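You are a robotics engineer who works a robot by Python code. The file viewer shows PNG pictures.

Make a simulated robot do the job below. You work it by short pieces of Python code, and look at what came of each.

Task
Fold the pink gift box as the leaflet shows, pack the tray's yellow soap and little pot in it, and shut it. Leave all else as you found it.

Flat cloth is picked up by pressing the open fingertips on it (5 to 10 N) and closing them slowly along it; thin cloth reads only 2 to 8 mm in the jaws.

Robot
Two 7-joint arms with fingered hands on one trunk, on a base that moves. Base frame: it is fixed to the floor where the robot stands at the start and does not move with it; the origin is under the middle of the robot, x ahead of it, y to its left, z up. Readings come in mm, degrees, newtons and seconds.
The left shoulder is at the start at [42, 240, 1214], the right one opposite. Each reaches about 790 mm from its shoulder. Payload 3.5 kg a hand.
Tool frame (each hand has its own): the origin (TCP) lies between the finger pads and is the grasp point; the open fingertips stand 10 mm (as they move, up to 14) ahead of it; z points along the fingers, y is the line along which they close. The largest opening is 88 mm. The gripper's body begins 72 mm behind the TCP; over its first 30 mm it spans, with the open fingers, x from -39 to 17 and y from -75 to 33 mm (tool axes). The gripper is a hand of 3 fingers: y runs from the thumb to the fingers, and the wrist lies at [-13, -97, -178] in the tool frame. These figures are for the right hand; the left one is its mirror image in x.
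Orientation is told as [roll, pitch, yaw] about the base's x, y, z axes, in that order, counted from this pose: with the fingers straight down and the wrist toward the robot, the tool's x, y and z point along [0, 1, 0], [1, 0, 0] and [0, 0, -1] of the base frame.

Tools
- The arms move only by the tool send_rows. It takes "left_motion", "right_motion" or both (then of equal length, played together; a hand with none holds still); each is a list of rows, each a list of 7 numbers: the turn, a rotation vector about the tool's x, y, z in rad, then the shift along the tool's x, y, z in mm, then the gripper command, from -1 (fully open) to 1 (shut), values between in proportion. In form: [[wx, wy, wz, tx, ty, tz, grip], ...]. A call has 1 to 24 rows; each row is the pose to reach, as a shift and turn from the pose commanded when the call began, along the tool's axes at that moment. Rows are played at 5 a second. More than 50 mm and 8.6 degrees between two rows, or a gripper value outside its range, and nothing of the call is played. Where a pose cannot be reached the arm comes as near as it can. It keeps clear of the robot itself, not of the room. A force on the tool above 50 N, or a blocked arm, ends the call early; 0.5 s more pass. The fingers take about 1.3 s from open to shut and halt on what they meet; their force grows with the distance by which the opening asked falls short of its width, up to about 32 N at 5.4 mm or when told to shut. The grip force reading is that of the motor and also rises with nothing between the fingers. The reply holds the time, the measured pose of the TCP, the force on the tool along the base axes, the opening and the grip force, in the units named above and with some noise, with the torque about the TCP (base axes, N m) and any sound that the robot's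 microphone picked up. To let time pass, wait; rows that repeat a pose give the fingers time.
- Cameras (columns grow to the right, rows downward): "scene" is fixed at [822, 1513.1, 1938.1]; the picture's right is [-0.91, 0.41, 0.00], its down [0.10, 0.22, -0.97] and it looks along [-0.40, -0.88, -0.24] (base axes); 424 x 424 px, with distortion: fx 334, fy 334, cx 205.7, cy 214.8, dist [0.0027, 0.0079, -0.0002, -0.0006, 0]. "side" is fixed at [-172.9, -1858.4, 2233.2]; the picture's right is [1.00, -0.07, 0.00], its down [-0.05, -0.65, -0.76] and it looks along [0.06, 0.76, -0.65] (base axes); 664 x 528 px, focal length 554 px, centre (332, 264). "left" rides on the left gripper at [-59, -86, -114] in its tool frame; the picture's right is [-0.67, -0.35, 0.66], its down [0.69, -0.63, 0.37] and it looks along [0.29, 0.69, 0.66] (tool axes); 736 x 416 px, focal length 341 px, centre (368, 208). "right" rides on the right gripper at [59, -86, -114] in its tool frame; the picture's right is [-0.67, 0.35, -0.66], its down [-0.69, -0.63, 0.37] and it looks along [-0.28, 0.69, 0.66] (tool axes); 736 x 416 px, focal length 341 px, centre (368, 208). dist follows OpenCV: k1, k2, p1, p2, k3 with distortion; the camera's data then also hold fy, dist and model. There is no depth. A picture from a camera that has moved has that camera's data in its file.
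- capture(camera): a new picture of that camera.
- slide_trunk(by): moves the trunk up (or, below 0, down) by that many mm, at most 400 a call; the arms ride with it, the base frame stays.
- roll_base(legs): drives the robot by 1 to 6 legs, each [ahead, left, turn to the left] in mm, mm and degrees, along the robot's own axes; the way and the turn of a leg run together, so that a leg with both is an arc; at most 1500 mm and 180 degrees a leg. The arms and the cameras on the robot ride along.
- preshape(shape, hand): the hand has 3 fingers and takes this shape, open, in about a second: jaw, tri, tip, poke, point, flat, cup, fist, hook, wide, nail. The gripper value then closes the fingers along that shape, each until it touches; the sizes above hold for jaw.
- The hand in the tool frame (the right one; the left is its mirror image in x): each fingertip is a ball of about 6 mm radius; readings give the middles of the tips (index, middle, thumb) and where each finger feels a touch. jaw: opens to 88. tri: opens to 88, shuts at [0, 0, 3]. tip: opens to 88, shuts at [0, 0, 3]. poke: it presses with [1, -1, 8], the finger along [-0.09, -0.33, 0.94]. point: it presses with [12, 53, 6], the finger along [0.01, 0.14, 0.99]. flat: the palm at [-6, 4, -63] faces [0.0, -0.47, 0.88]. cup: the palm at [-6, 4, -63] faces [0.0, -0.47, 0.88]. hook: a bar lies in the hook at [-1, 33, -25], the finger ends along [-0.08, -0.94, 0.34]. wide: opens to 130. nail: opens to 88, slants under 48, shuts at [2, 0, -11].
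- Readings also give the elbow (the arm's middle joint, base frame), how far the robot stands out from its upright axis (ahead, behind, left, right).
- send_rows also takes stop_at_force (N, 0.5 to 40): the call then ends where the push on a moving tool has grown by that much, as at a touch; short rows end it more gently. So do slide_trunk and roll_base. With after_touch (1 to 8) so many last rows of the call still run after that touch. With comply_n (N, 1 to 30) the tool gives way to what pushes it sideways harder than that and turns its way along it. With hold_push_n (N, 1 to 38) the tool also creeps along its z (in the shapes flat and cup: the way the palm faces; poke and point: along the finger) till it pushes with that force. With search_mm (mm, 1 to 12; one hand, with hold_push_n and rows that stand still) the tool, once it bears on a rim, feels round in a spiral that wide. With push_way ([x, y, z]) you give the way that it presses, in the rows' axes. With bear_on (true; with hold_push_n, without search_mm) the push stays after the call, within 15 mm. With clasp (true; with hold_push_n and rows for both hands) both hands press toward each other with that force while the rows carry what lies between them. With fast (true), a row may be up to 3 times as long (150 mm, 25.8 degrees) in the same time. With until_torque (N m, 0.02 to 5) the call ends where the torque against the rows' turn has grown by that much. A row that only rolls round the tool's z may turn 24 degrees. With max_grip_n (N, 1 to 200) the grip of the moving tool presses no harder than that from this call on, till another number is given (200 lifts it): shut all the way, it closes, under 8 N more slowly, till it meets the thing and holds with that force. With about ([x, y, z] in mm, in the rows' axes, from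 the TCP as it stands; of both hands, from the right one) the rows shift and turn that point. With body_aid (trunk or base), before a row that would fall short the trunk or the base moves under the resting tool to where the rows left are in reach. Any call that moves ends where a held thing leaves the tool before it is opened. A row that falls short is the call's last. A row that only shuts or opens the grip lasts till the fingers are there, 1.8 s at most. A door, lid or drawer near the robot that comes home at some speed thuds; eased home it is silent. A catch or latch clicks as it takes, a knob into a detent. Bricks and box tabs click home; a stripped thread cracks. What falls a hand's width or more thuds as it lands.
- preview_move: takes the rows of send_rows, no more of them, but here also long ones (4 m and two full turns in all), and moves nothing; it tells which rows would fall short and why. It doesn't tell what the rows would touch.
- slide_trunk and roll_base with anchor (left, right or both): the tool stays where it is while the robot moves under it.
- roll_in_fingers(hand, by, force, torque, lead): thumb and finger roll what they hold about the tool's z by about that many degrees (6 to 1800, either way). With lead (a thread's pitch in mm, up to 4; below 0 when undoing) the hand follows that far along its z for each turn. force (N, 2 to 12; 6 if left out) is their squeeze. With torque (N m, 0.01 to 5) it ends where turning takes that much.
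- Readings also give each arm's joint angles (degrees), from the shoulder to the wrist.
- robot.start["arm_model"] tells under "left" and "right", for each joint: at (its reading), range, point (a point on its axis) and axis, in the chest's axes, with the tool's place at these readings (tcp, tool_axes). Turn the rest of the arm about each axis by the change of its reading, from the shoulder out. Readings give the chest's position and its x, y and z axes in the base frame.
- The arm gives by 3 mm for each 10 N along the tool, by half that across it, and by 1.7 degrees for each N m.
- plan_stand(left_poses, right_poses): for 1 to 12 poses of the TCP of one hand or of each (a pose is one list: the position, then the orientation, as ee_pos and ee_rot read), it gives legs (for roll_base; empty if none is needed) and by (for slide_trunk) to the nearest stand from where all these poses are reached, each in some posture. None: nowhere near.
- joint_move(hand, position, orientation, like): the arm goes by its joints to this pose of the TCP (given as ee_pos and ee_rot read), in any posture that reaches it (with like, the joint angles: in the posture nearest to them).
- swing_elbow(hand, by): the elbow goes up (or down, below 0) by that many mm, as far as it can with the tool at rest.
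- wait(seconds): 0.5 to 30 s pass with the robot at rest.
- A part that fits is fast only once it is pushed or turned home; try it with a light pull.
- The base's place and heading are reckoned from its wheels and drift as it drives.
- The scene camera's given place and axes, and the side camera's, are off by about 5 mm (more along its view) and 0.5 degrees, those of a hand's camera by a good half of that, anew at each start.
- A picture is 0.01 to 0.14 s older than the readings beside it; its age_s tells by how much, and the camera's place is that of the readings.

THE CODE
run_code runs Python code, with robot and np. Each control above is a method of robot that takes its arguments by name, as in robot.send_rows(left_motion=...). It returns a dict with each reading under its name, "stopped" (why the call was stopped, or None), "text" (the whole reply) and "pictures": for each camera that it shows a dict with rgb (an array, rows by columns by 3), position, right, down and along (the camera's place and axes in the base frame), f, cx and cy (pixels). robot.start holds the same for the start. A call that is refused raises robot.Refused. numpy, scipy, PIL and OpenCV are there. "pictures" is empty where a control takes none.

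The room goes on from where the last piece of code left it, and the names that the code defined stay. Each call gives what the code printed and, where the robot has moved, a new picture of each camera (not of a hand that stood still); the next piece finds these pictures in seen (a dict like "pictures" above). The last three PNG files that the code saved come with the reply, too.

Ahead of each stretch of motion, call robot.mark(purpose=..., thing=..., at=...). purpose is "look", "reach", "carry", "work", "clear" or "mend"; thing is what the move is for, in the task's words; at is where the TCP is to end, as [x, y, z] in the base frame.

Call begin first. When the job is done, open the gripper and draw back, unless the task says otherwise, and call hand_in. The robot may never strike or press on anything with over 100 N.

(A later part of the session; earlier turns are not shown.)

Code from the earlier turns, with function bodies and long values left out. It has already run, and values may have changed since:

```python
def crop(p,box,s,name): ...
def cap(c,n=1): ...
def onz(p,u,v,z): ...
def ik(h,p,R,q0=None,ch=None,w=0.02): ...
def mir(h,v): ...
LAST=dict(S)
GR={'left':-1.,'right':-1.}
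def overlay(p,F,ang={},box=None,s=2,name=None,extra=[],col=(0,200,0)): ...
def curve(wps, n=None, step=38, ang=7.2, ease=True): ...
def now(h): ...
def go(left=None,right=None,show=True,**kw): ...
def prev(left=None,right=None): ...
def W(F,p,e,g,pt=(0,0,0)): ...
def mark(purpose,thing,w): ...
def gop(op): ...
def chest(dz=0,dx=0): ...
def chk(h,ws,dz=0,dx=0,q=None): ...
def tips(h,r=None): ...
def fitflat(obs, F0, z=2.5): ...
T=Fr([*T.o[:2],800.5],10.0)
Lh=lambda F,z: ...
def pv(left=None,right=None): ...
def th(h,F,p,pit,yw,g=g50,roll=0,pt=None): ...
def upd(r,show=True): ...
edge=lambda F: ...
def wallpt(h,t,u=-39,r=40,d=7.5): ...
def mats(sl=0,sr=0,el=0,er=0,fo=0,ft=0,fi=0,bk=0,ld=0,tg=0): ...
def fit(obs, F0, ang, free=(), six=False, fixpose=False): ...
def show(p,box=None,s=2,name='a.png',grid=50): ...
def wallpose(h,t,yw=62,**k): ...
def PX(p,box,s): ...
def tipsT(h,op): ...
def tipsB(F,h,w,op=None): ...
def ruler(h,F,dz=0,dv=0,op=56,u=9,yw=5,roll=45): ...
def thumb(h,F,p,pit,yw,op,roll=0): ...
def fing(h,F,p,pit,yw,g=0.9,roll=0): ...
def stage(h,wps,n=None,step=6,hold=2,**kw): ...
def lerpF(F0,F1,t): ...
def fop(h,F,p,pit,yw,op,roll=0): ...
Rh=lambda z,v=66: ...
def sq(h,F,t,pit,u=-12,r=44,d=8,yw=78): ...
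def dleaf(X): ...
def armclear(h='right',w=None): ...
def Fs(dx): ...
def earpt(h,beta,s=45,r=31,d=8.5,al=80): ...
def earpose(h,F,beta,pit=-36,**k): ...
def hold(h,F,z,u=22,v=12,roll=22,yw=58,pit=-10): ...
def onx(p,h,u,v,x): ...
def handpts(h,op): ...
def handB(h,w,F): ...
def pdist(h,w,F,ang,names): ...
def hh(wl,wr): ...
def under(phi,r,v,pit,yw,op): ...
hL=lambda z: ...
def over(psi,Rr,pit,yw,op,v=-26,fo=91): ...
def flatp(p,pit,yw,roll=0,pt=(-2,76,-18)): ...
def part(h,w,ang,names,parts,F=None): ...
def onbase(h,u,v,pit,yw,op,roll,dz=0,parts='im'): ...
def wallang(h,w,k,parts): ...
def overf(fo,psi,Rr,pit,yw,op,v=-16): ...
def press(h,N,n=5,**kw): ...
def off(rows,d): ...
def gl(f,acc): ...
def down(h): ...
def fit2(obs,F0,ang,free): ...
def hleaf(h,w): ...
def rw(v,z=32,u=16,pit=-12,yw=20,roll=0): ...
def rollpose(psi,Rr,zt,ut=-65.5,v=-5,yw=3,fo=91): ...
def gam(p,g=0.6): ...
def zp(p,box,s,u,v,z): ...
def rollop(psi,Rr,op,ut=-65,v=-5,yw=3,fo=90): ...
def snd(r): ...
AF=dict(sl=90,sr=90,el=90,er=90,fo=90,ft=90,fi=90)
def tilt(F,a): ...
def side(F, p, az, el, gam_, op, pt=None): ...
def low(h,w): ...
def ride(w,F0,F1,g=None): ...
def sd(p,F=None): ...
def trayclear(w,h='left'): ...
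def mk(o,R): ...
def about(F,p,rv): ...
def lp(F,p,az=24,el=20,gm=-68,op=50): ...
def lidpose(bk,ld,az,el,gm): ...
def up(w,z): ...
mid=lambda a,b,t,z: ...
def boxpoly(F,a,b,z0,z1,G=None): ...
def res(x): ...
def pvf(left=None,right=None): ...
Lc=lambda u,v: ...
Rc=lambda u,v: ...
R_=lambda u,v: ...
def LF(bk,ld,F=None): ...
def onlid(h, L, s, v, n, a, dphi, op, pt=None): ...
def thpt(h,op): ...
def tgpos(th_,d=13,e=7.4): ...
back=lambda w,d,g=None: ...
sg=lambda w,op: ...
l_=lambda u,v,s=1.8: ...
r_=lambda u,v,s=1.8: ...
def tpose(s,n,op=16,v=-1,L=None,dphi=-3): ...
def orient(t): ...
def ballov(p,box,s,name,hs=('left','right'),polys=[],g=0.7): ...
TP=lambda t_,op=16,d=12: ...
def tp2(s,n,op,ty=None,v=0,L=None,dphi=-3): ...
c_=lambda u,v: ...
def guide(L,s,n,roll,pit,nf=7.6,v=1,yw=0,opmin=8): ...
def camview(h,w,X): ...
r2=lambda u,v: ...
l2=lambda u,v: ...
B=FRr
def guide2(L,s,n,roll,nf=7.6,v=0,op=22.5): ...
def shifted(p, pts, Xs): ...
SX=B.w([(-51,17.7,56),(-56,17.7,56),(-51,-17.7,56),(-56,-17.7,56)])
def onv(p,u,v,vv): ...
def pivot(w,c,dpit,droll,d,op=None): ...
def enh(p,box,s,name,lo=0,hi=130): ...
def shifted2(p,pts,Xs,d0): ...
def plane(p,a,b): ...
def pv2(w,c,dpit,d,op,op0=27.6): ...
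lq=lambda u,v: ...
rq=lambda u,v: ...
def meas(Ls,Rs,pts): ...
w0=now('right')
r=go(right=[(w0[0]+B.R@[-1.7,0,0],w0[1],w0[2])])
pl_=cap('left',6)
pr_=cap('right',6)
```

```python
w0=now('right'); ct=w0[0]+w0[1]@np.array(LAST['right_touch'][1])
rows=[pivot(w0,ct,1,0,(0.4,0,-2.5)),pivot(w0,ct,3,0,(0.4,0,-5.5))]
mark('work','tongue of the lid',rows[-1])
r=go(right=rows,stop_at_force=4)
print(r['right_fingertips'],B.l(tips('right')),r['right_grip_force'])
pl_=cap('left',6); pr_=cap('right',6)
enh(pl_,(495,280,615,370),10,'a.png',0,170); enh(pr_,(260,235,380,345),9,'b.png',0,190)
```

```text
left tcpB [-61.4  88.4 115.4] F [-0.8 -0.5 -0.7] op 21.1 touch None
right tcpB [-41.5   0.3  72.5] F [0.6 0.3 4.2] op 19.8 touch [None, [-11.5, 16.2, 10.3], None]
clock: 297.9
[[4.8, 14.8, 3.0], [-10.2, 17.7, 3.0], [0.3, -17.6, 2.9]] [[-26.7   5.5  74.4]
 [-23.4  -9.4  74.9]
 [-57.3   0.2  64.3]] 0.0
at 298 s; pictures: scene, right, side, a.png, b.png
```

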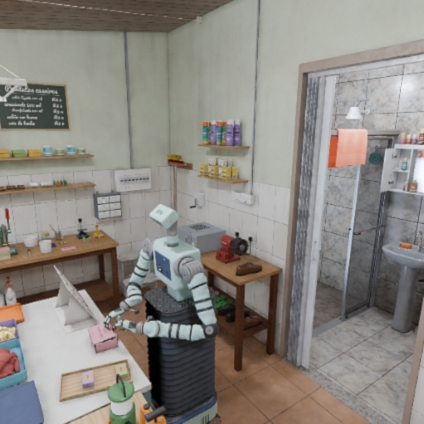

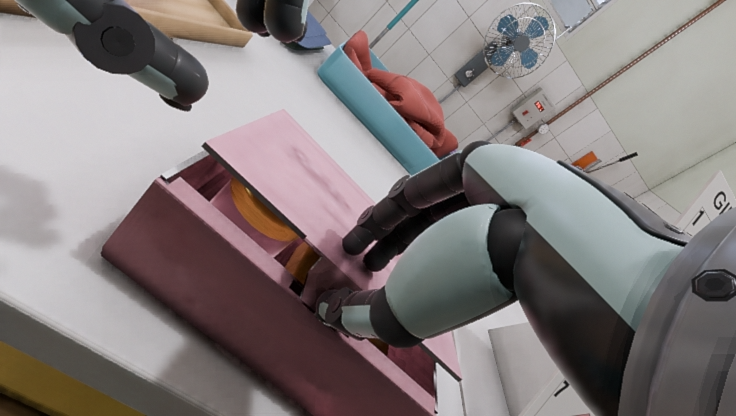

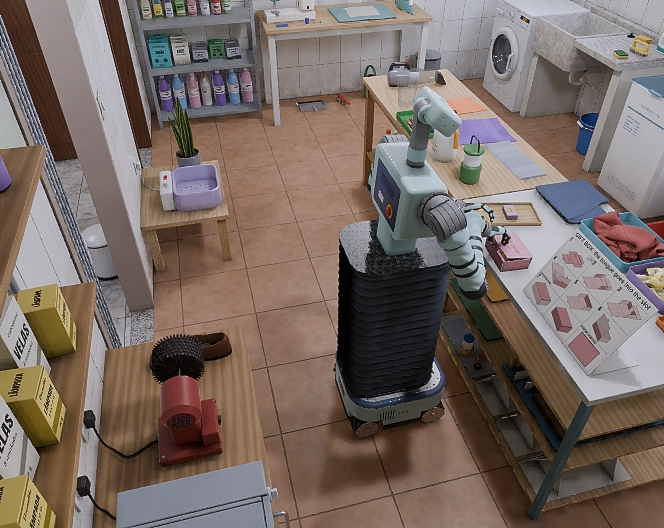

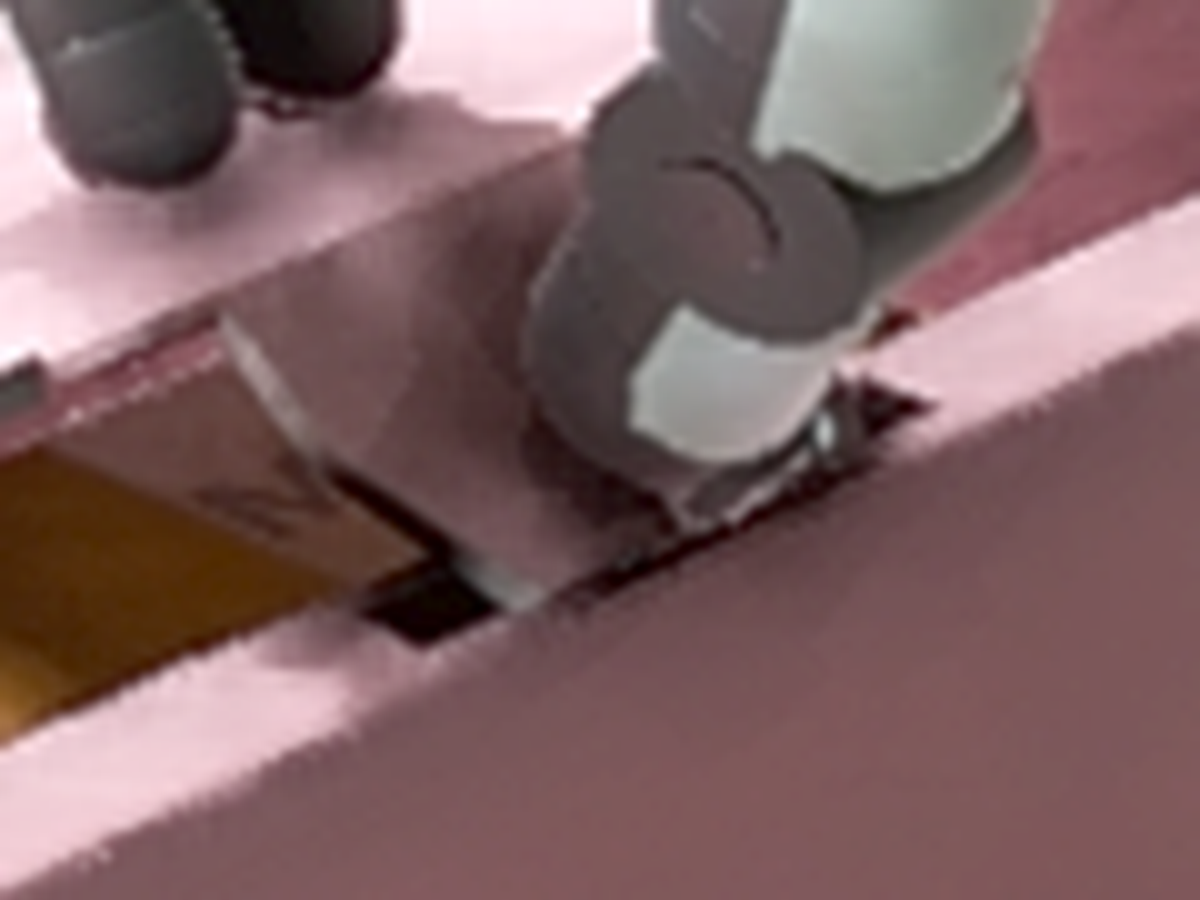

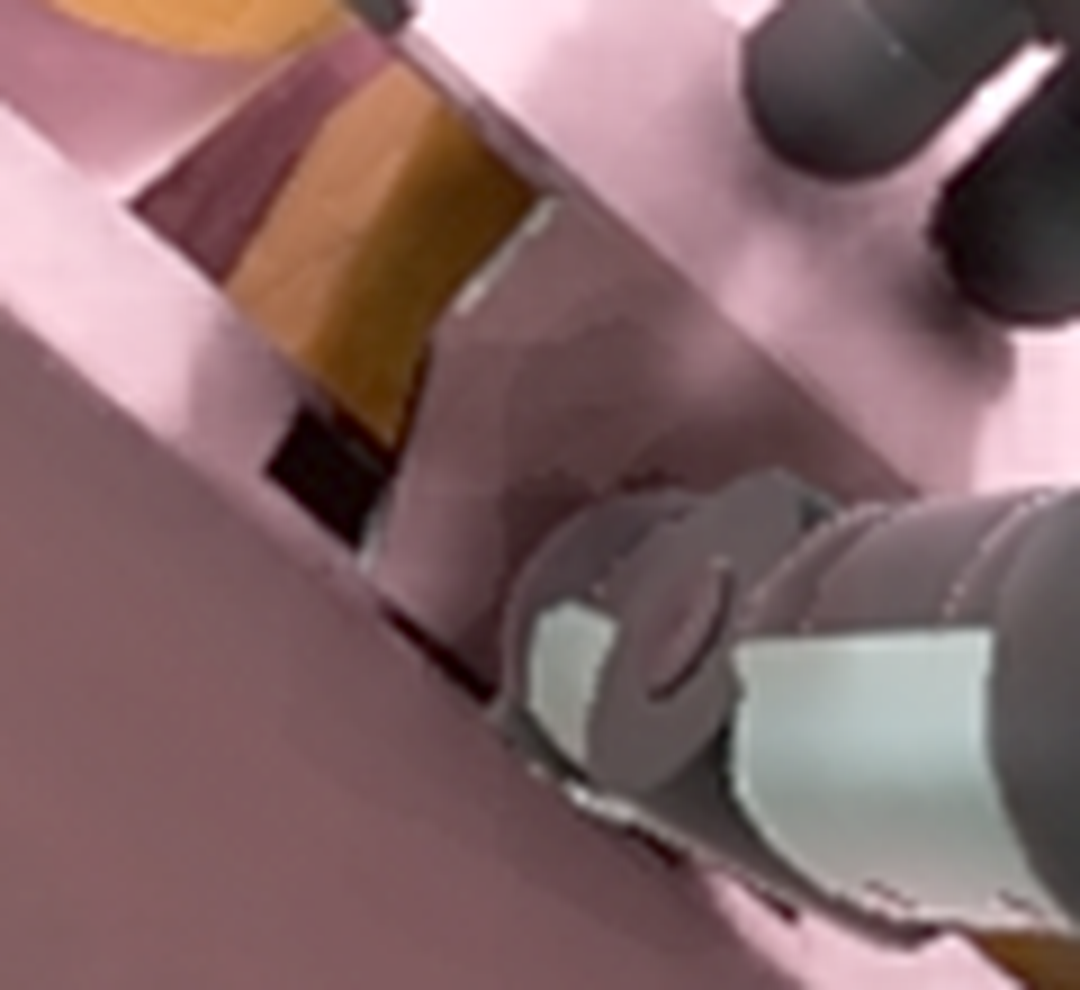

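```python
meas([(357,612),(418,650),(862,385),(932,408)],[(305,402),(262,468)],[('tipL',(540,597),(378,582)),('root',(232,312),(560,200)),('corner',(335,455),(450,322))])
pL=shifted2(pl_,[lq(*x) for x in [(357,612),(418,650),(862,385),(928,409)]],SX,B.R@[0,2.5,5.5])
def onzB(p,u,v,z): return B.l(onz(p,u,v,B.w((-54,10,z))[2]))
for z in(56,56.5,57): print(z,onzB(pL,*lq(540,597)[1:],z),onzB(pL,*lq(508,613)[1:],z-0.8))
for vv in(9.5,10.3,11):
    print(vv,[onv(pL,*lq(*x)[1:],vv)[[0,2]] for x in((482,562),(487,571),(520,548),(540,597))])
for vv in(15.8,):
    print('corner',[onv(pL,*lq(*x)[1:],vv)[[0,2]] for x in((354,461),(340,463),(335,488),(302,405),(303,408),(333,400),(335,455))])
    print('root',[onv(pL,*lq(*x)[1:],vv)[[0,2]] for x in((280,296),(262,312),(240,325),(208,243),(213,250),(232,238),(232,312))])
```

```text
shift [-0.2  2.2  3.6] 0.23561407982515448
shift [-0.   1.   2.3] 0.15614777790959167
tipL [-56.4  10.1  55.8] [0.2, 0.2]
root [-45.   16.1  70.8] [0.1, 0.1]
corner [-49.6  15.7  64. ] [0.4, 0.4]
shift [-0.8  2.6  4. ] 0.23261853939568766
56 [-56.4  10.2  56. ] [-55.3  11.5  55.2]
56.5 [-57.2  10.8  56.5] [-56.   12.1  55.7]
57 [-58.   11.5  57. ] [-56.8  12.7  56.2]
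9.5 [array([-51.6,  56. ]), array([-51.8,  55.6]), array([-54.9,  57.9]), array([-55.4,  55.4])]
10.3 [array([-52.6,  56.7]), array([-52.8,  56.3]), array([-55.9,  58.6]), array([-56.5,  56.1])]
11 [array([-53.5,  57.3]), array([-53.8,  56.8]), array([-56.8,  59.2]), array([-57.4,  56.7])]
corner [array([-51.7,  64.2]), array([-50.5,  63.7]), array([-49.5,  62. ]), array([-48.5,  66.4]), array([-48.6,  66.2]), array([-51.3,  67.5]), array([-50.3,  64.1])]
root [array([-49.1,  72.8]), array([-47.2,  71.4]), array([-44.9,  70. ]), array([-44. ,  74.5]), array([-44.2,  74.2]), array([-46.2,  75.4]), array([-44.5,  70.7])]
at 298 s; pictures: none, as the robot has not moved
```

```python
ptw=(1,0,-8)
C1=W(B,(1,73,40),(-60,0,0),-1,pt=ptw); C0=back(C1,32)
def widepts(w,op=130):
    s=(op+12.3)/2
    ch={'i':[((5,s,-11),6.3),((5,s-1,-22),7),((7,s-12,-42),8.5),((10,25,-66),10)],'m':[((-9,s,-11),6.3),((-9,s+1,-22),7),((-10,s-8,-42),8.5),((-11,28,-68),10)],
        't':[((0.5,-s,-11),6.3),((0.5,-s+8,-26),8),((0,-s+26,-46),9),((3,-27,-60),14),((3,-22,-77),14)],'p':[((0,20,-72),14),((0,-15,-92),16),((-5,-50,-118),32),((-12,-75,-150),38),((-13,-97,-178),42)],'c':[((25,-62,-118),8),((59,-86,-114),18)]}
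    out=[]
    for n,c in ch.items():
        for j,((p,r_),(q,s_)) in enumerate(zip(c,c[1:])):
            for t in np.linspace(0,1,6): out.append((mir('left',np.array(p)*(1-t)+np.array(q)*t),r_*(1-t)+s_*t,f'{n}{j+t:.1f}'))
    return B.l(w[0]+np.array([o[0] for o in out])@w[1].T),np.array([o[1] for o in out]),[o[2] for o in out]
def wclear(w,op=130):
    P,r_,n=widepts(w,op); top=58+np.clip(58-P[:,0],0,200)*0.19*(P[:,0]>-58)
    C=np.c_[np.clip(P[:,0],-58,62),np.clip(P[:,1],-82.5,82.5),np.clip(P[:,2],0,top)]; D=np.linalg.norm(P-C,axis=1)-r_
    Qr,s_,m=handB('right',now('right'),B); D2=np.linalg.norm(P[:,None]-Qr[None],axis=2)-r_[:,None]-s_[None]
    return round(D.min(),1),n[D.argmin()],'right',round(D2.min()),'low',round((P[:,2]-r_).min())
wl=now('left'); M1=mid(wl,C0,0.55,0); M1=(B.w((-22,116,88)),M1[1],-1)
rowsL=curve([(wl[0],wl[1],-1),M1,C0],step=28)
print(wclear(wl))
for w in rowsL+[C1]: print(B.l(w[0]),wclear(w),trayclear(w))
print(pvf(left=rowsL+[C1])); print(camview('left',C1,[(-53.5,17,56),(-53.5,-17,56),(-52,16,76)]))
q,e,pts=ik('left',C1[0],C1[1],np.array(LAST['left_joint angles'])); print(q,e,T.l(pts[3:]),T.l(LAST['left_elbow']))
```

```text
(np.float64(58.9), 't0.0', 'right', 51, 'low', 68)
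[-54.5  96.7 112.3] (np.float64(57.1), 't0.0', 'right', 55, 'low', 68) [(99, 't0.0'), (99, 't0.0')]
[-43.6 107.2 106. ] (np.float64(55.2), 't0.0', 'right', 63, 'low', 68) [(99, 't0.0'), (99, 't0.0')]
[-33.6 113.7  98.6] (np.float64(53.2), 't0.0', 'right', 72, 'low', 67) [(99, 't0.0'), (99, 't0.0')]
[-24.4 116.1  90.4] (np.float64(49.7), 't0.0', 'right', 80, 'low', 66) [(97, 'p1.4'), (94, 'p1.4')]
[-16.  114.4  81.3] (np.float64(43.9), 't0.0', 'right', 86, 'low', 63) [(82, 'p1.8'), (78, 'p1.8')]
[ -8.5 108.7  70.6] (np.float64(35.2), 't0.0', 'right', 91, 'low', 60) [(71, 'p2.2'), (63, 'p2.4')]
[-1.8 99.  58.6] (np.float64(22.0), 'i0.0', 'right', 95, 'low', 54) [(62, 'p2.2'), (53, 'p3.0')]
[ 1.  93.3 52.9] (np.float64(14.7), 'i0.0', 'right', 90, 'low', 44) [(57, 'p2.4'), (49, 'p3.0')]
[ 1.  65.6 36.9] (np.float64(-1.3), 't0.8', 'right', 66, 'low', 28) [(46, 'p3.0'), (44, 'p3.2')]
every row is in reach
(array([-83.5, 134.2, 145.9]), array([570. , 340.4, 624.8, 324.3, 604.5, 302.6]))
[ 67.9  -1.5 -84.4  16.   22.1  12.7 121.2] 22.557876972766426 [[-214.5  350.   271.7]
 [-137.1  319.1  224.1]
 [ -11.4  206.3  128. ]
 [  19.5  166.4  106. ]] [-330.9  382.5  157.4]
at 298 s; pictures: scene, side
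```

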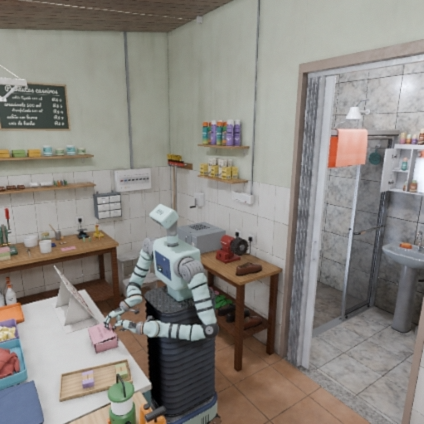

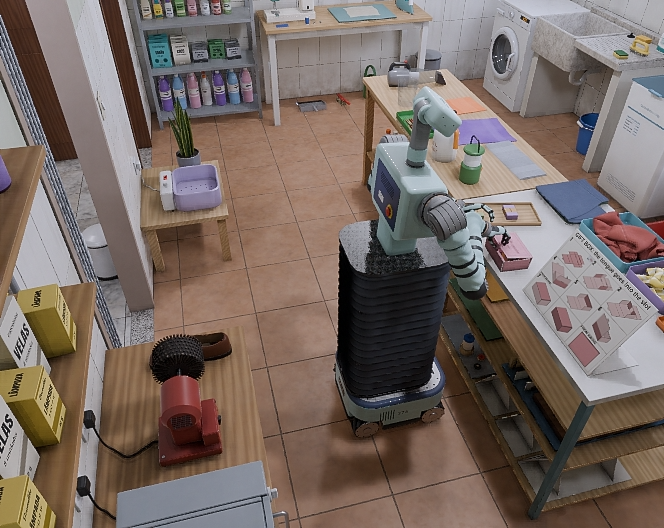

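```python
mark('mend','pink gift box',C1)
r=upd(robot.preshape(shape='wide',hand='left')); GR['left']=-1
print(r['left_fingertips'])
wl=now('left'); rowsL=curve([wl,M1,C0],step=28)
w0=now('right'); ct=w0[0]+w0[1]@np.array(r['right_touch'][1] if r.get('right_touch') and r['right_touch'][1] else (-11.5,16.2,10.3))
wr=pivot(w0,ct,-5,0,(-3,0,6.5)); print(tipsB(B,'right',wr,21.5))
rowsR=[pivot(w0,ct,-1,0,(0,0,3)),pivot(w0,ct,-3,0,(-1,0,5.8)),wr]
rowsR=rowsR+[wr]*(len(rowsL)-3)
r=go(left=rowsL,right=rowsR)
print(B.l(tips('left')),B.l(tips('right')))
pl_=cap('left',4); pr_=cap('right',4)
A2=dict(AF,bk=85,ld=84,tg=76)
overlay(gam(pl_,0.7),B,A2,s=1.9,name='a.png'); overlay(gam(pr_,0.7),B,A2,box=(0,0,560,416),s=2.5,name='b.png')
```

```text
left tcpB [-61.4  88.  115.5] F [-0.3 -0.2 -0.5] op 127.4 touch None
right tcpB [-43.1  -0.7  73.2] F [ 1.9 -0.1  4.8] op 19.1 touch [None, [-11.6, 16.5, 9.4], None]
clock: 298.9
[[-5.0, 68.7, -10.5], [8.4, 69.4, -10.4], [1.6, -69.4, -10.8]]
[[-30.6   4.4  82. ]
 [-28.7  -9.3  81.2]
 [-61.1  -0.5  69.5]]
left tcpB [ 1.8 92.6 53.2] F [ 0.2  0.5 -0.3] op 129.4 touch None
right tcpB [-45.6   0.1  77.4] F [0.1 0.3 1.3] op 19.6 touch [None, [-12.0, 14.6, 9.4], None]
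clock: 301.0
[[ 72.1 101.4  63.8]
 [ 72.  106.   50.1]
 [-69.8 104.1  60.1]] [[-30.9   5.4  80.4]
 [-28.   -7.7  80.7]
 [-60.7   0.1  67.9]]
at 301 s; pictures: scene, right, left, side, a.png, b.png
```

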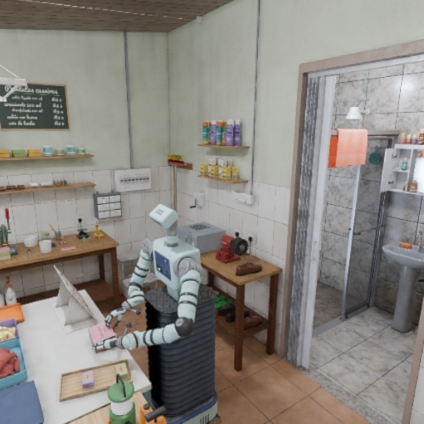

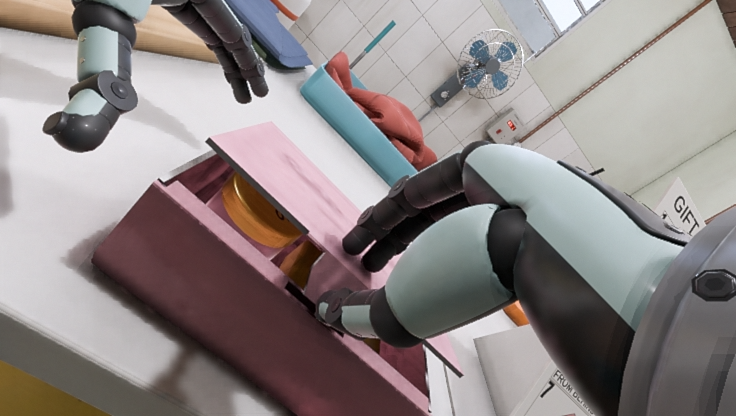

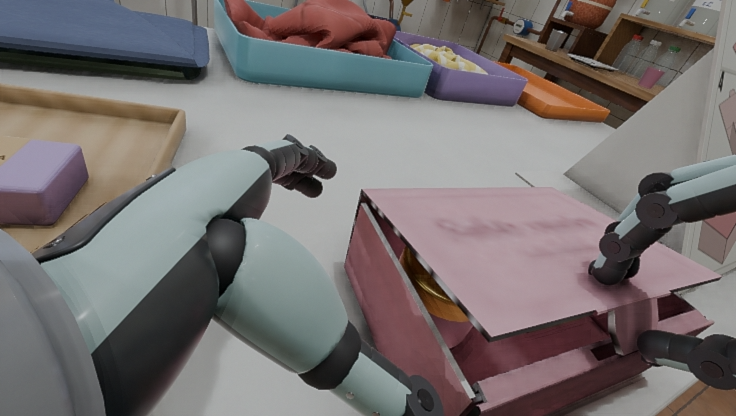

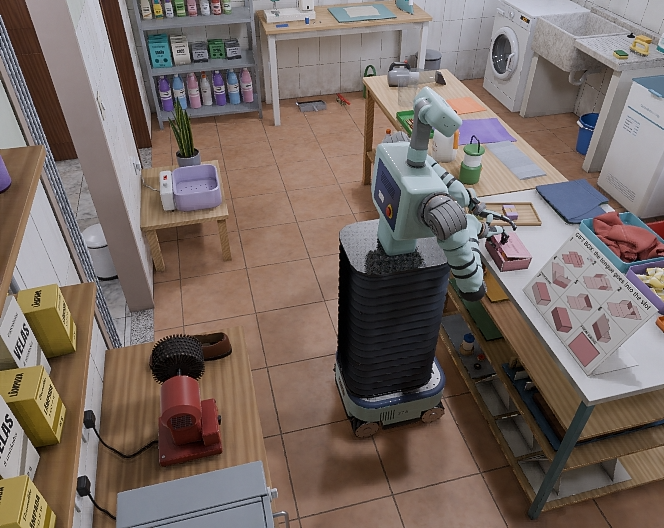

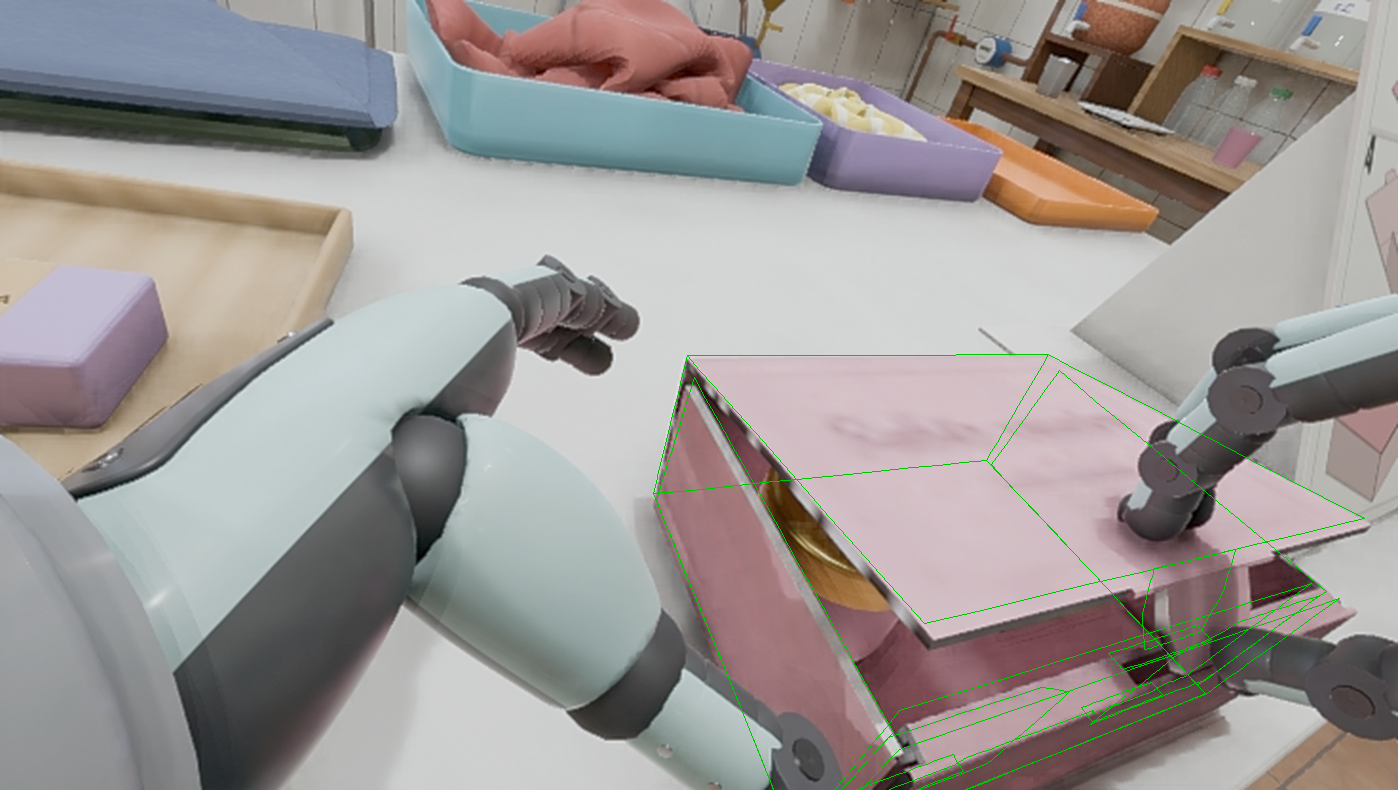

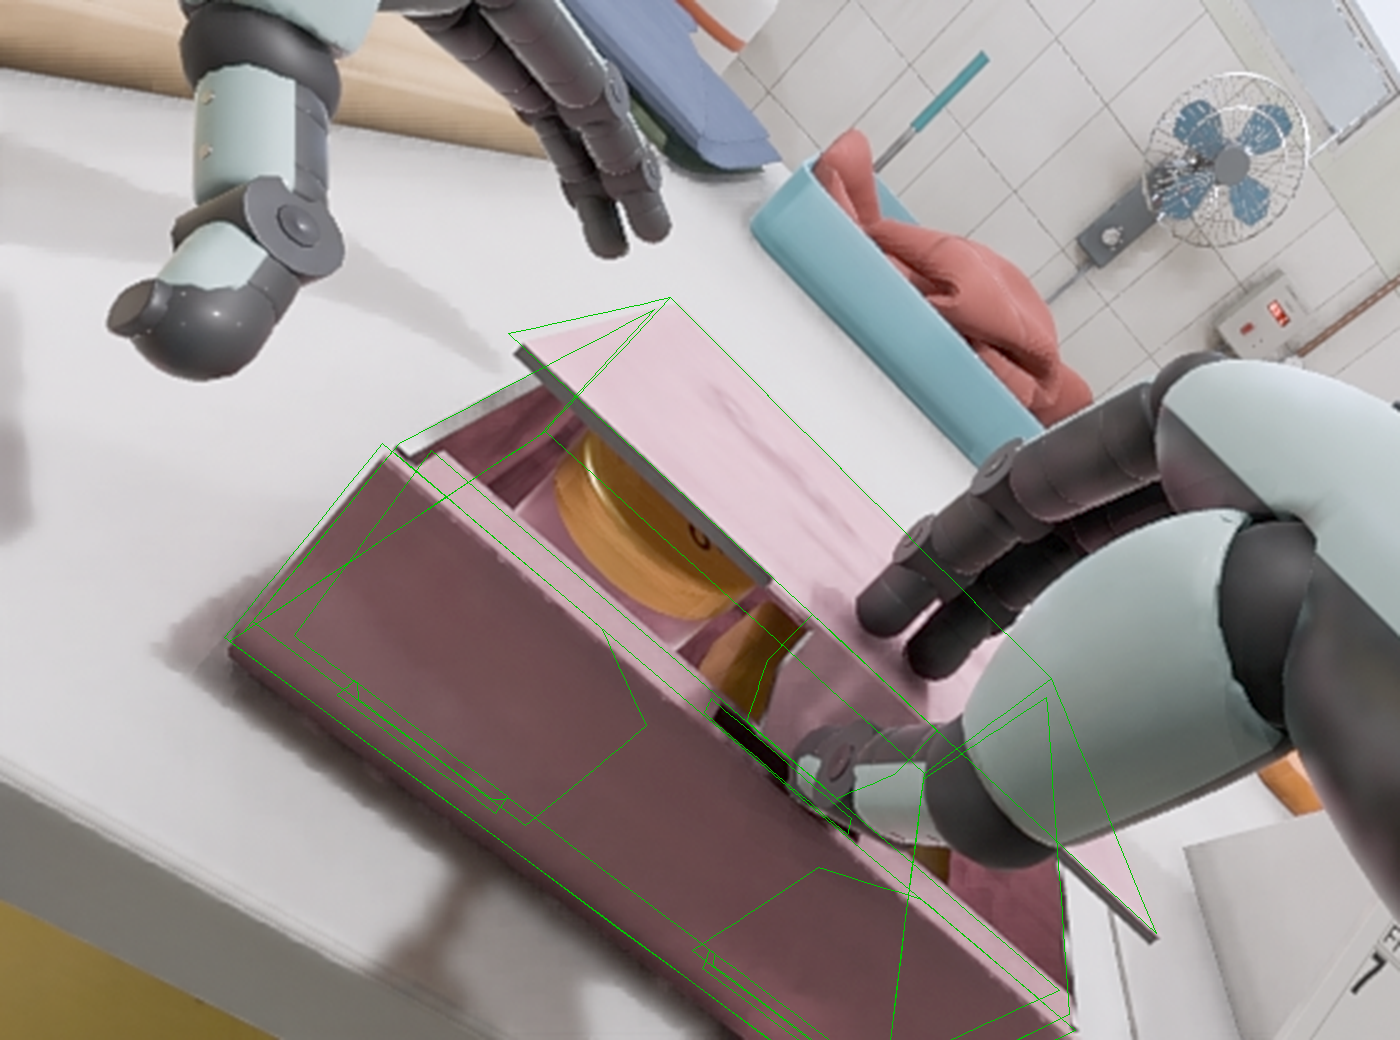

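```python
C1=W(B,(0.5,73.5,40),(-60,0,-2),-1,pt=(1,0,-6))
tw=np.array([[-5,69,-10.5],[8.4,69.4,-10.4],[1.6,-69.4,-10.8]]); print(B.l(C1[0]+tw@C1[1].T))
gw=lambda op:1-op/65.
mark('reach','pink gift box',C1)
r=go(left=curve([now('left'),C1],n=3)+[(C1[0],C1[1],gw(118)),(C1[0],C1[1],gw(106)),(C1[0],C1[1],gw(106))],max_grip_n=12)
print(B.l(tips('left')),B.l(tips('right')),r['left_grip_force'],r['left_fingertips'])
pl_=cap('left',6); pr_=cap('right',6)
crop(gam(pl_,0.65),(300,100,736,416),3.2,'a.png'); overlay(gam(pr_,0.7),B,dict(AF,bk=90,ld=80,tg=85),box=(0,0,560,416),s=2.5,name='b.png')
```

```text
[[ 69.5  72.   47.4]
 [ 70.1  78.6  35.8]
 [-68.7  80.4  41.9]]
left tcpB [ 1.3 68.2 37.7] F [ 0.4  1.7 -0.1] op 121.8 touch [[-6.3, 59.9, -15.5], [8.6, 58.8, -6.7], [-2.1, -57.7, -9.3]]
right tcpB [-45.2   0.1  77.1] F [0.1 0.5 0.7] op 19.6 touch [None, [-13.3, 13.7, 10.0], [-0.4, -13.0, 8.7]]
clock: 303.0
[[ 67.4  71.6  47.4]
 [ 65.7  75.9  33.3]
 [-63.8  76.9  41.4]] [[-30.5   5.4  80.1]
 [-29.   -8.2  80.2]
 [-60.3   0.1  67.6]] 8.1 [[-5.5, 66.0, -9.3], [8.8, 64.2, -6.0], [0.0, -65.3, -7.9]]
at 303 s; pictures: scene, left, side, a.png, b.png
```

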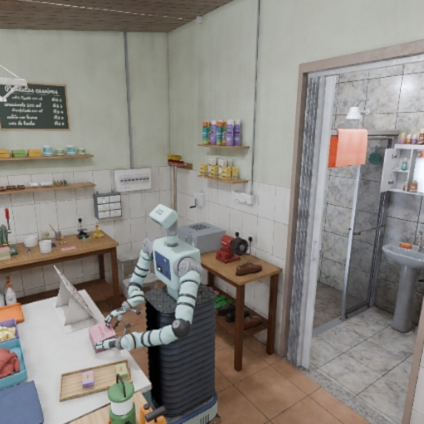

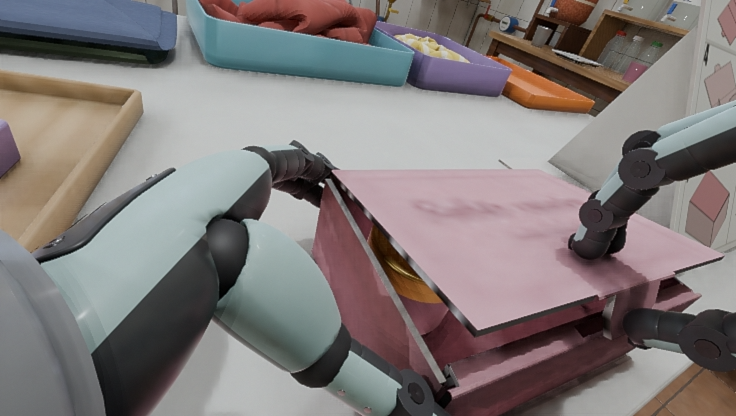

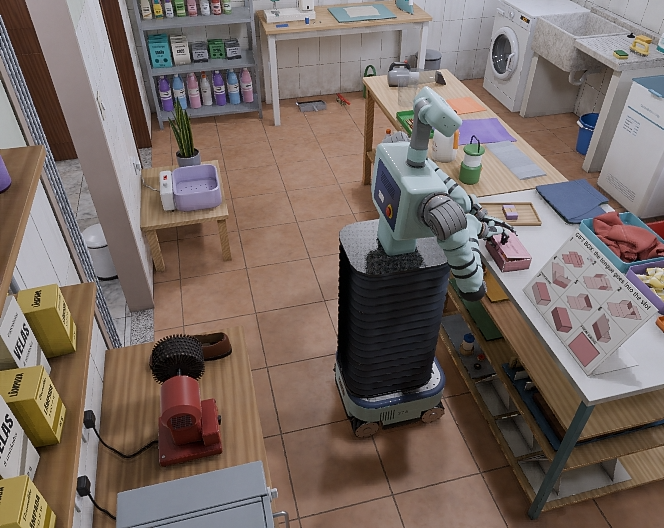

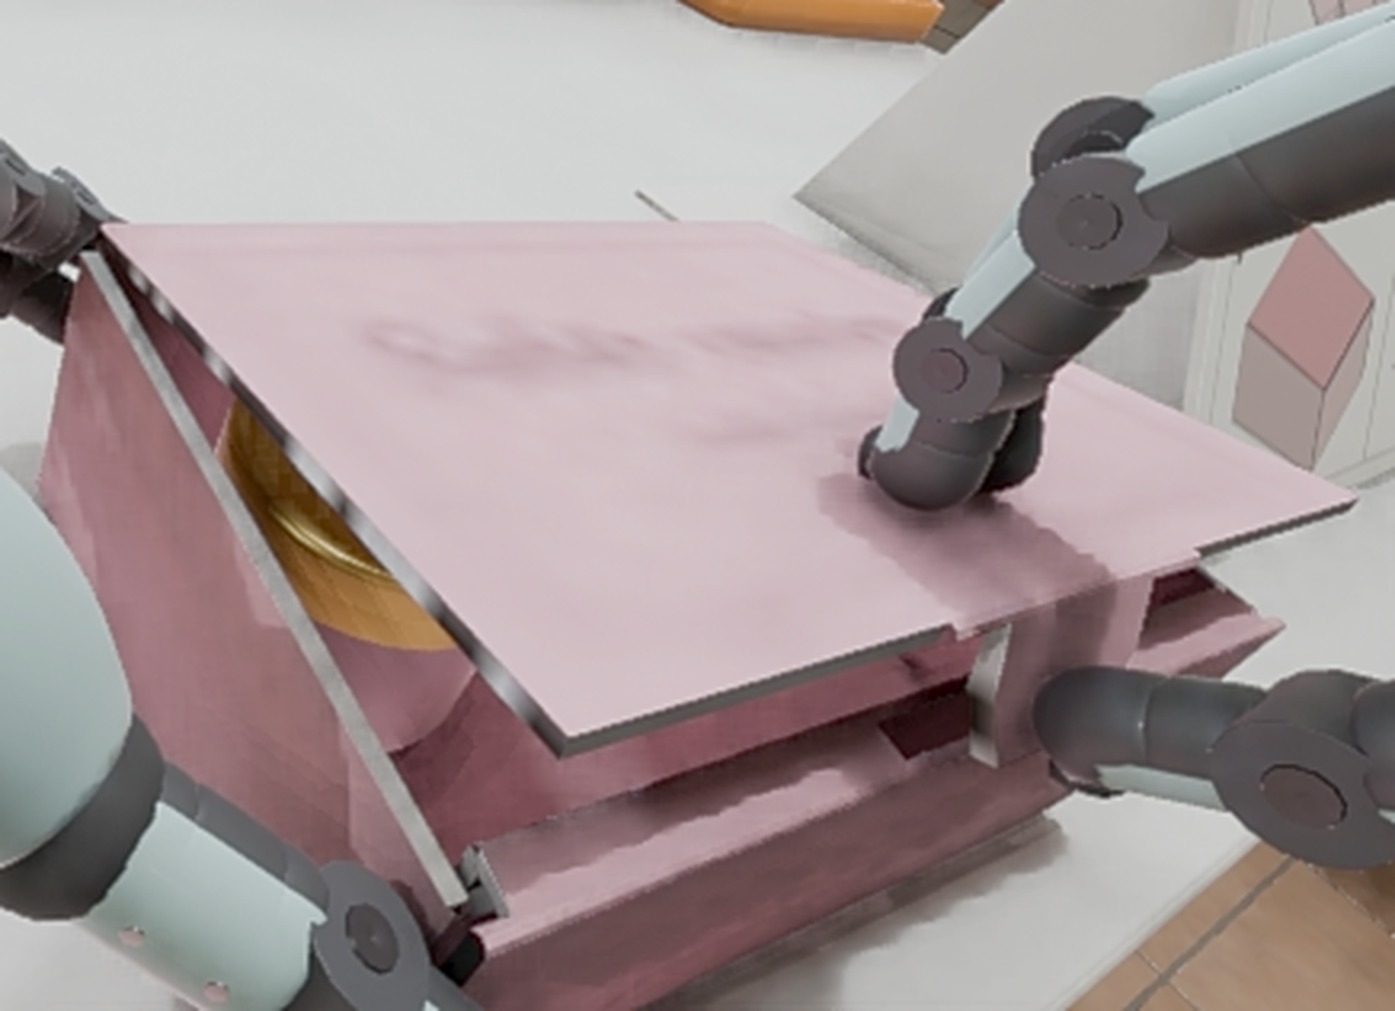

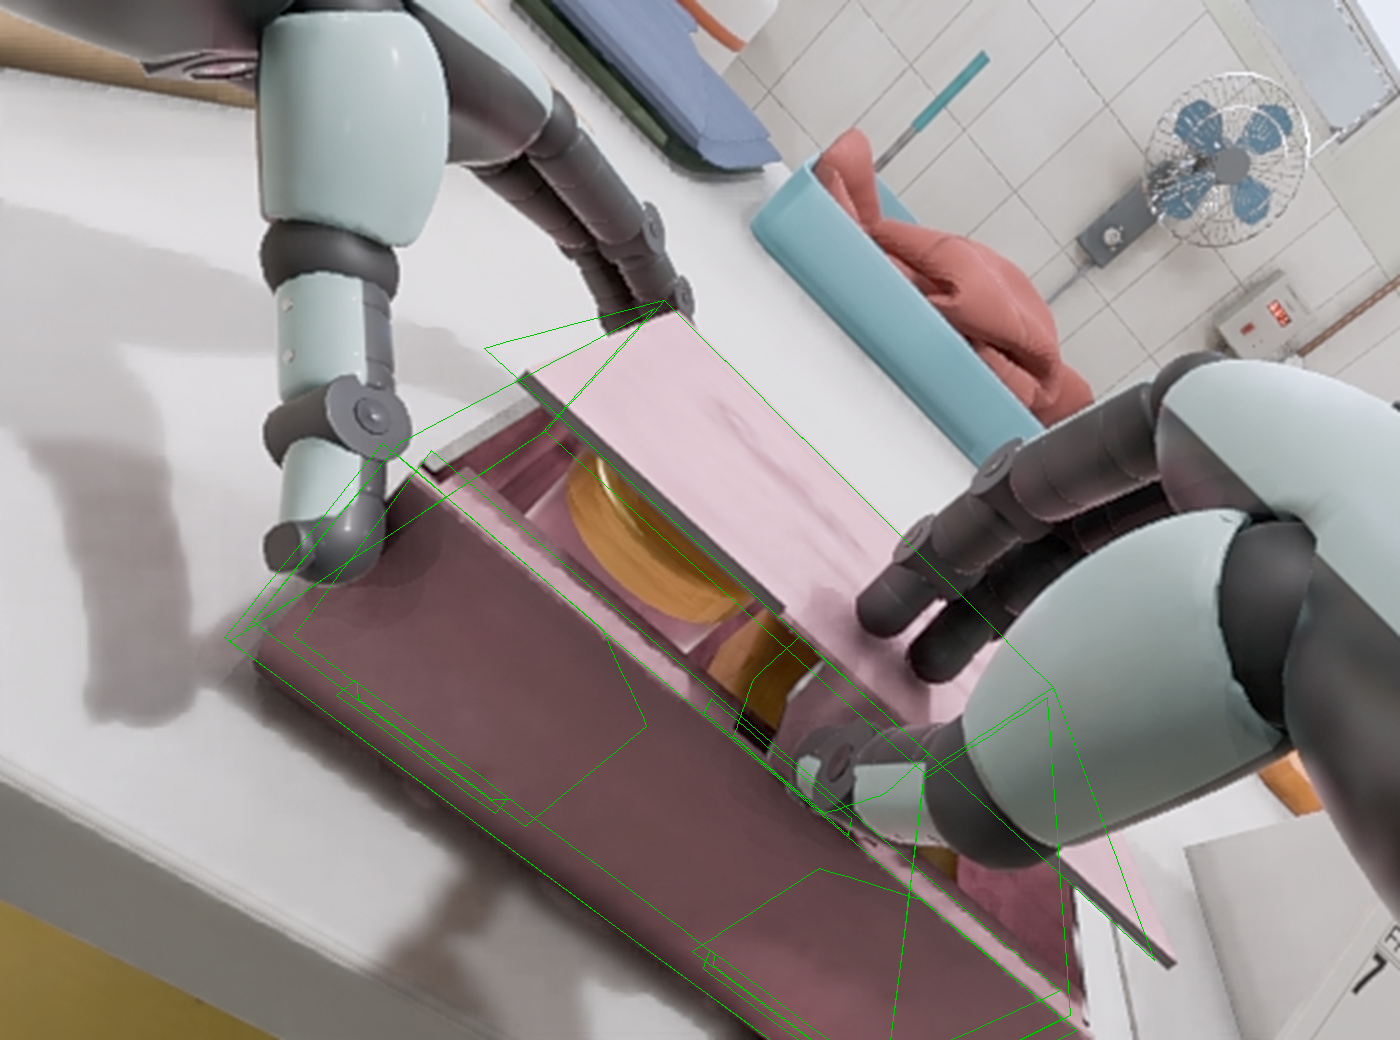

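```python
enh(pl_,(555,270,675,360),11,'a.png',0,170); enh(pr_,(270,240,390,350),9,'b.png',0,190)
crop(gam(pl_,0.6),(300,150,400,240),10,'c.png')
```

```text
at 303 s; pictures: a.png, b.png, c.png
```

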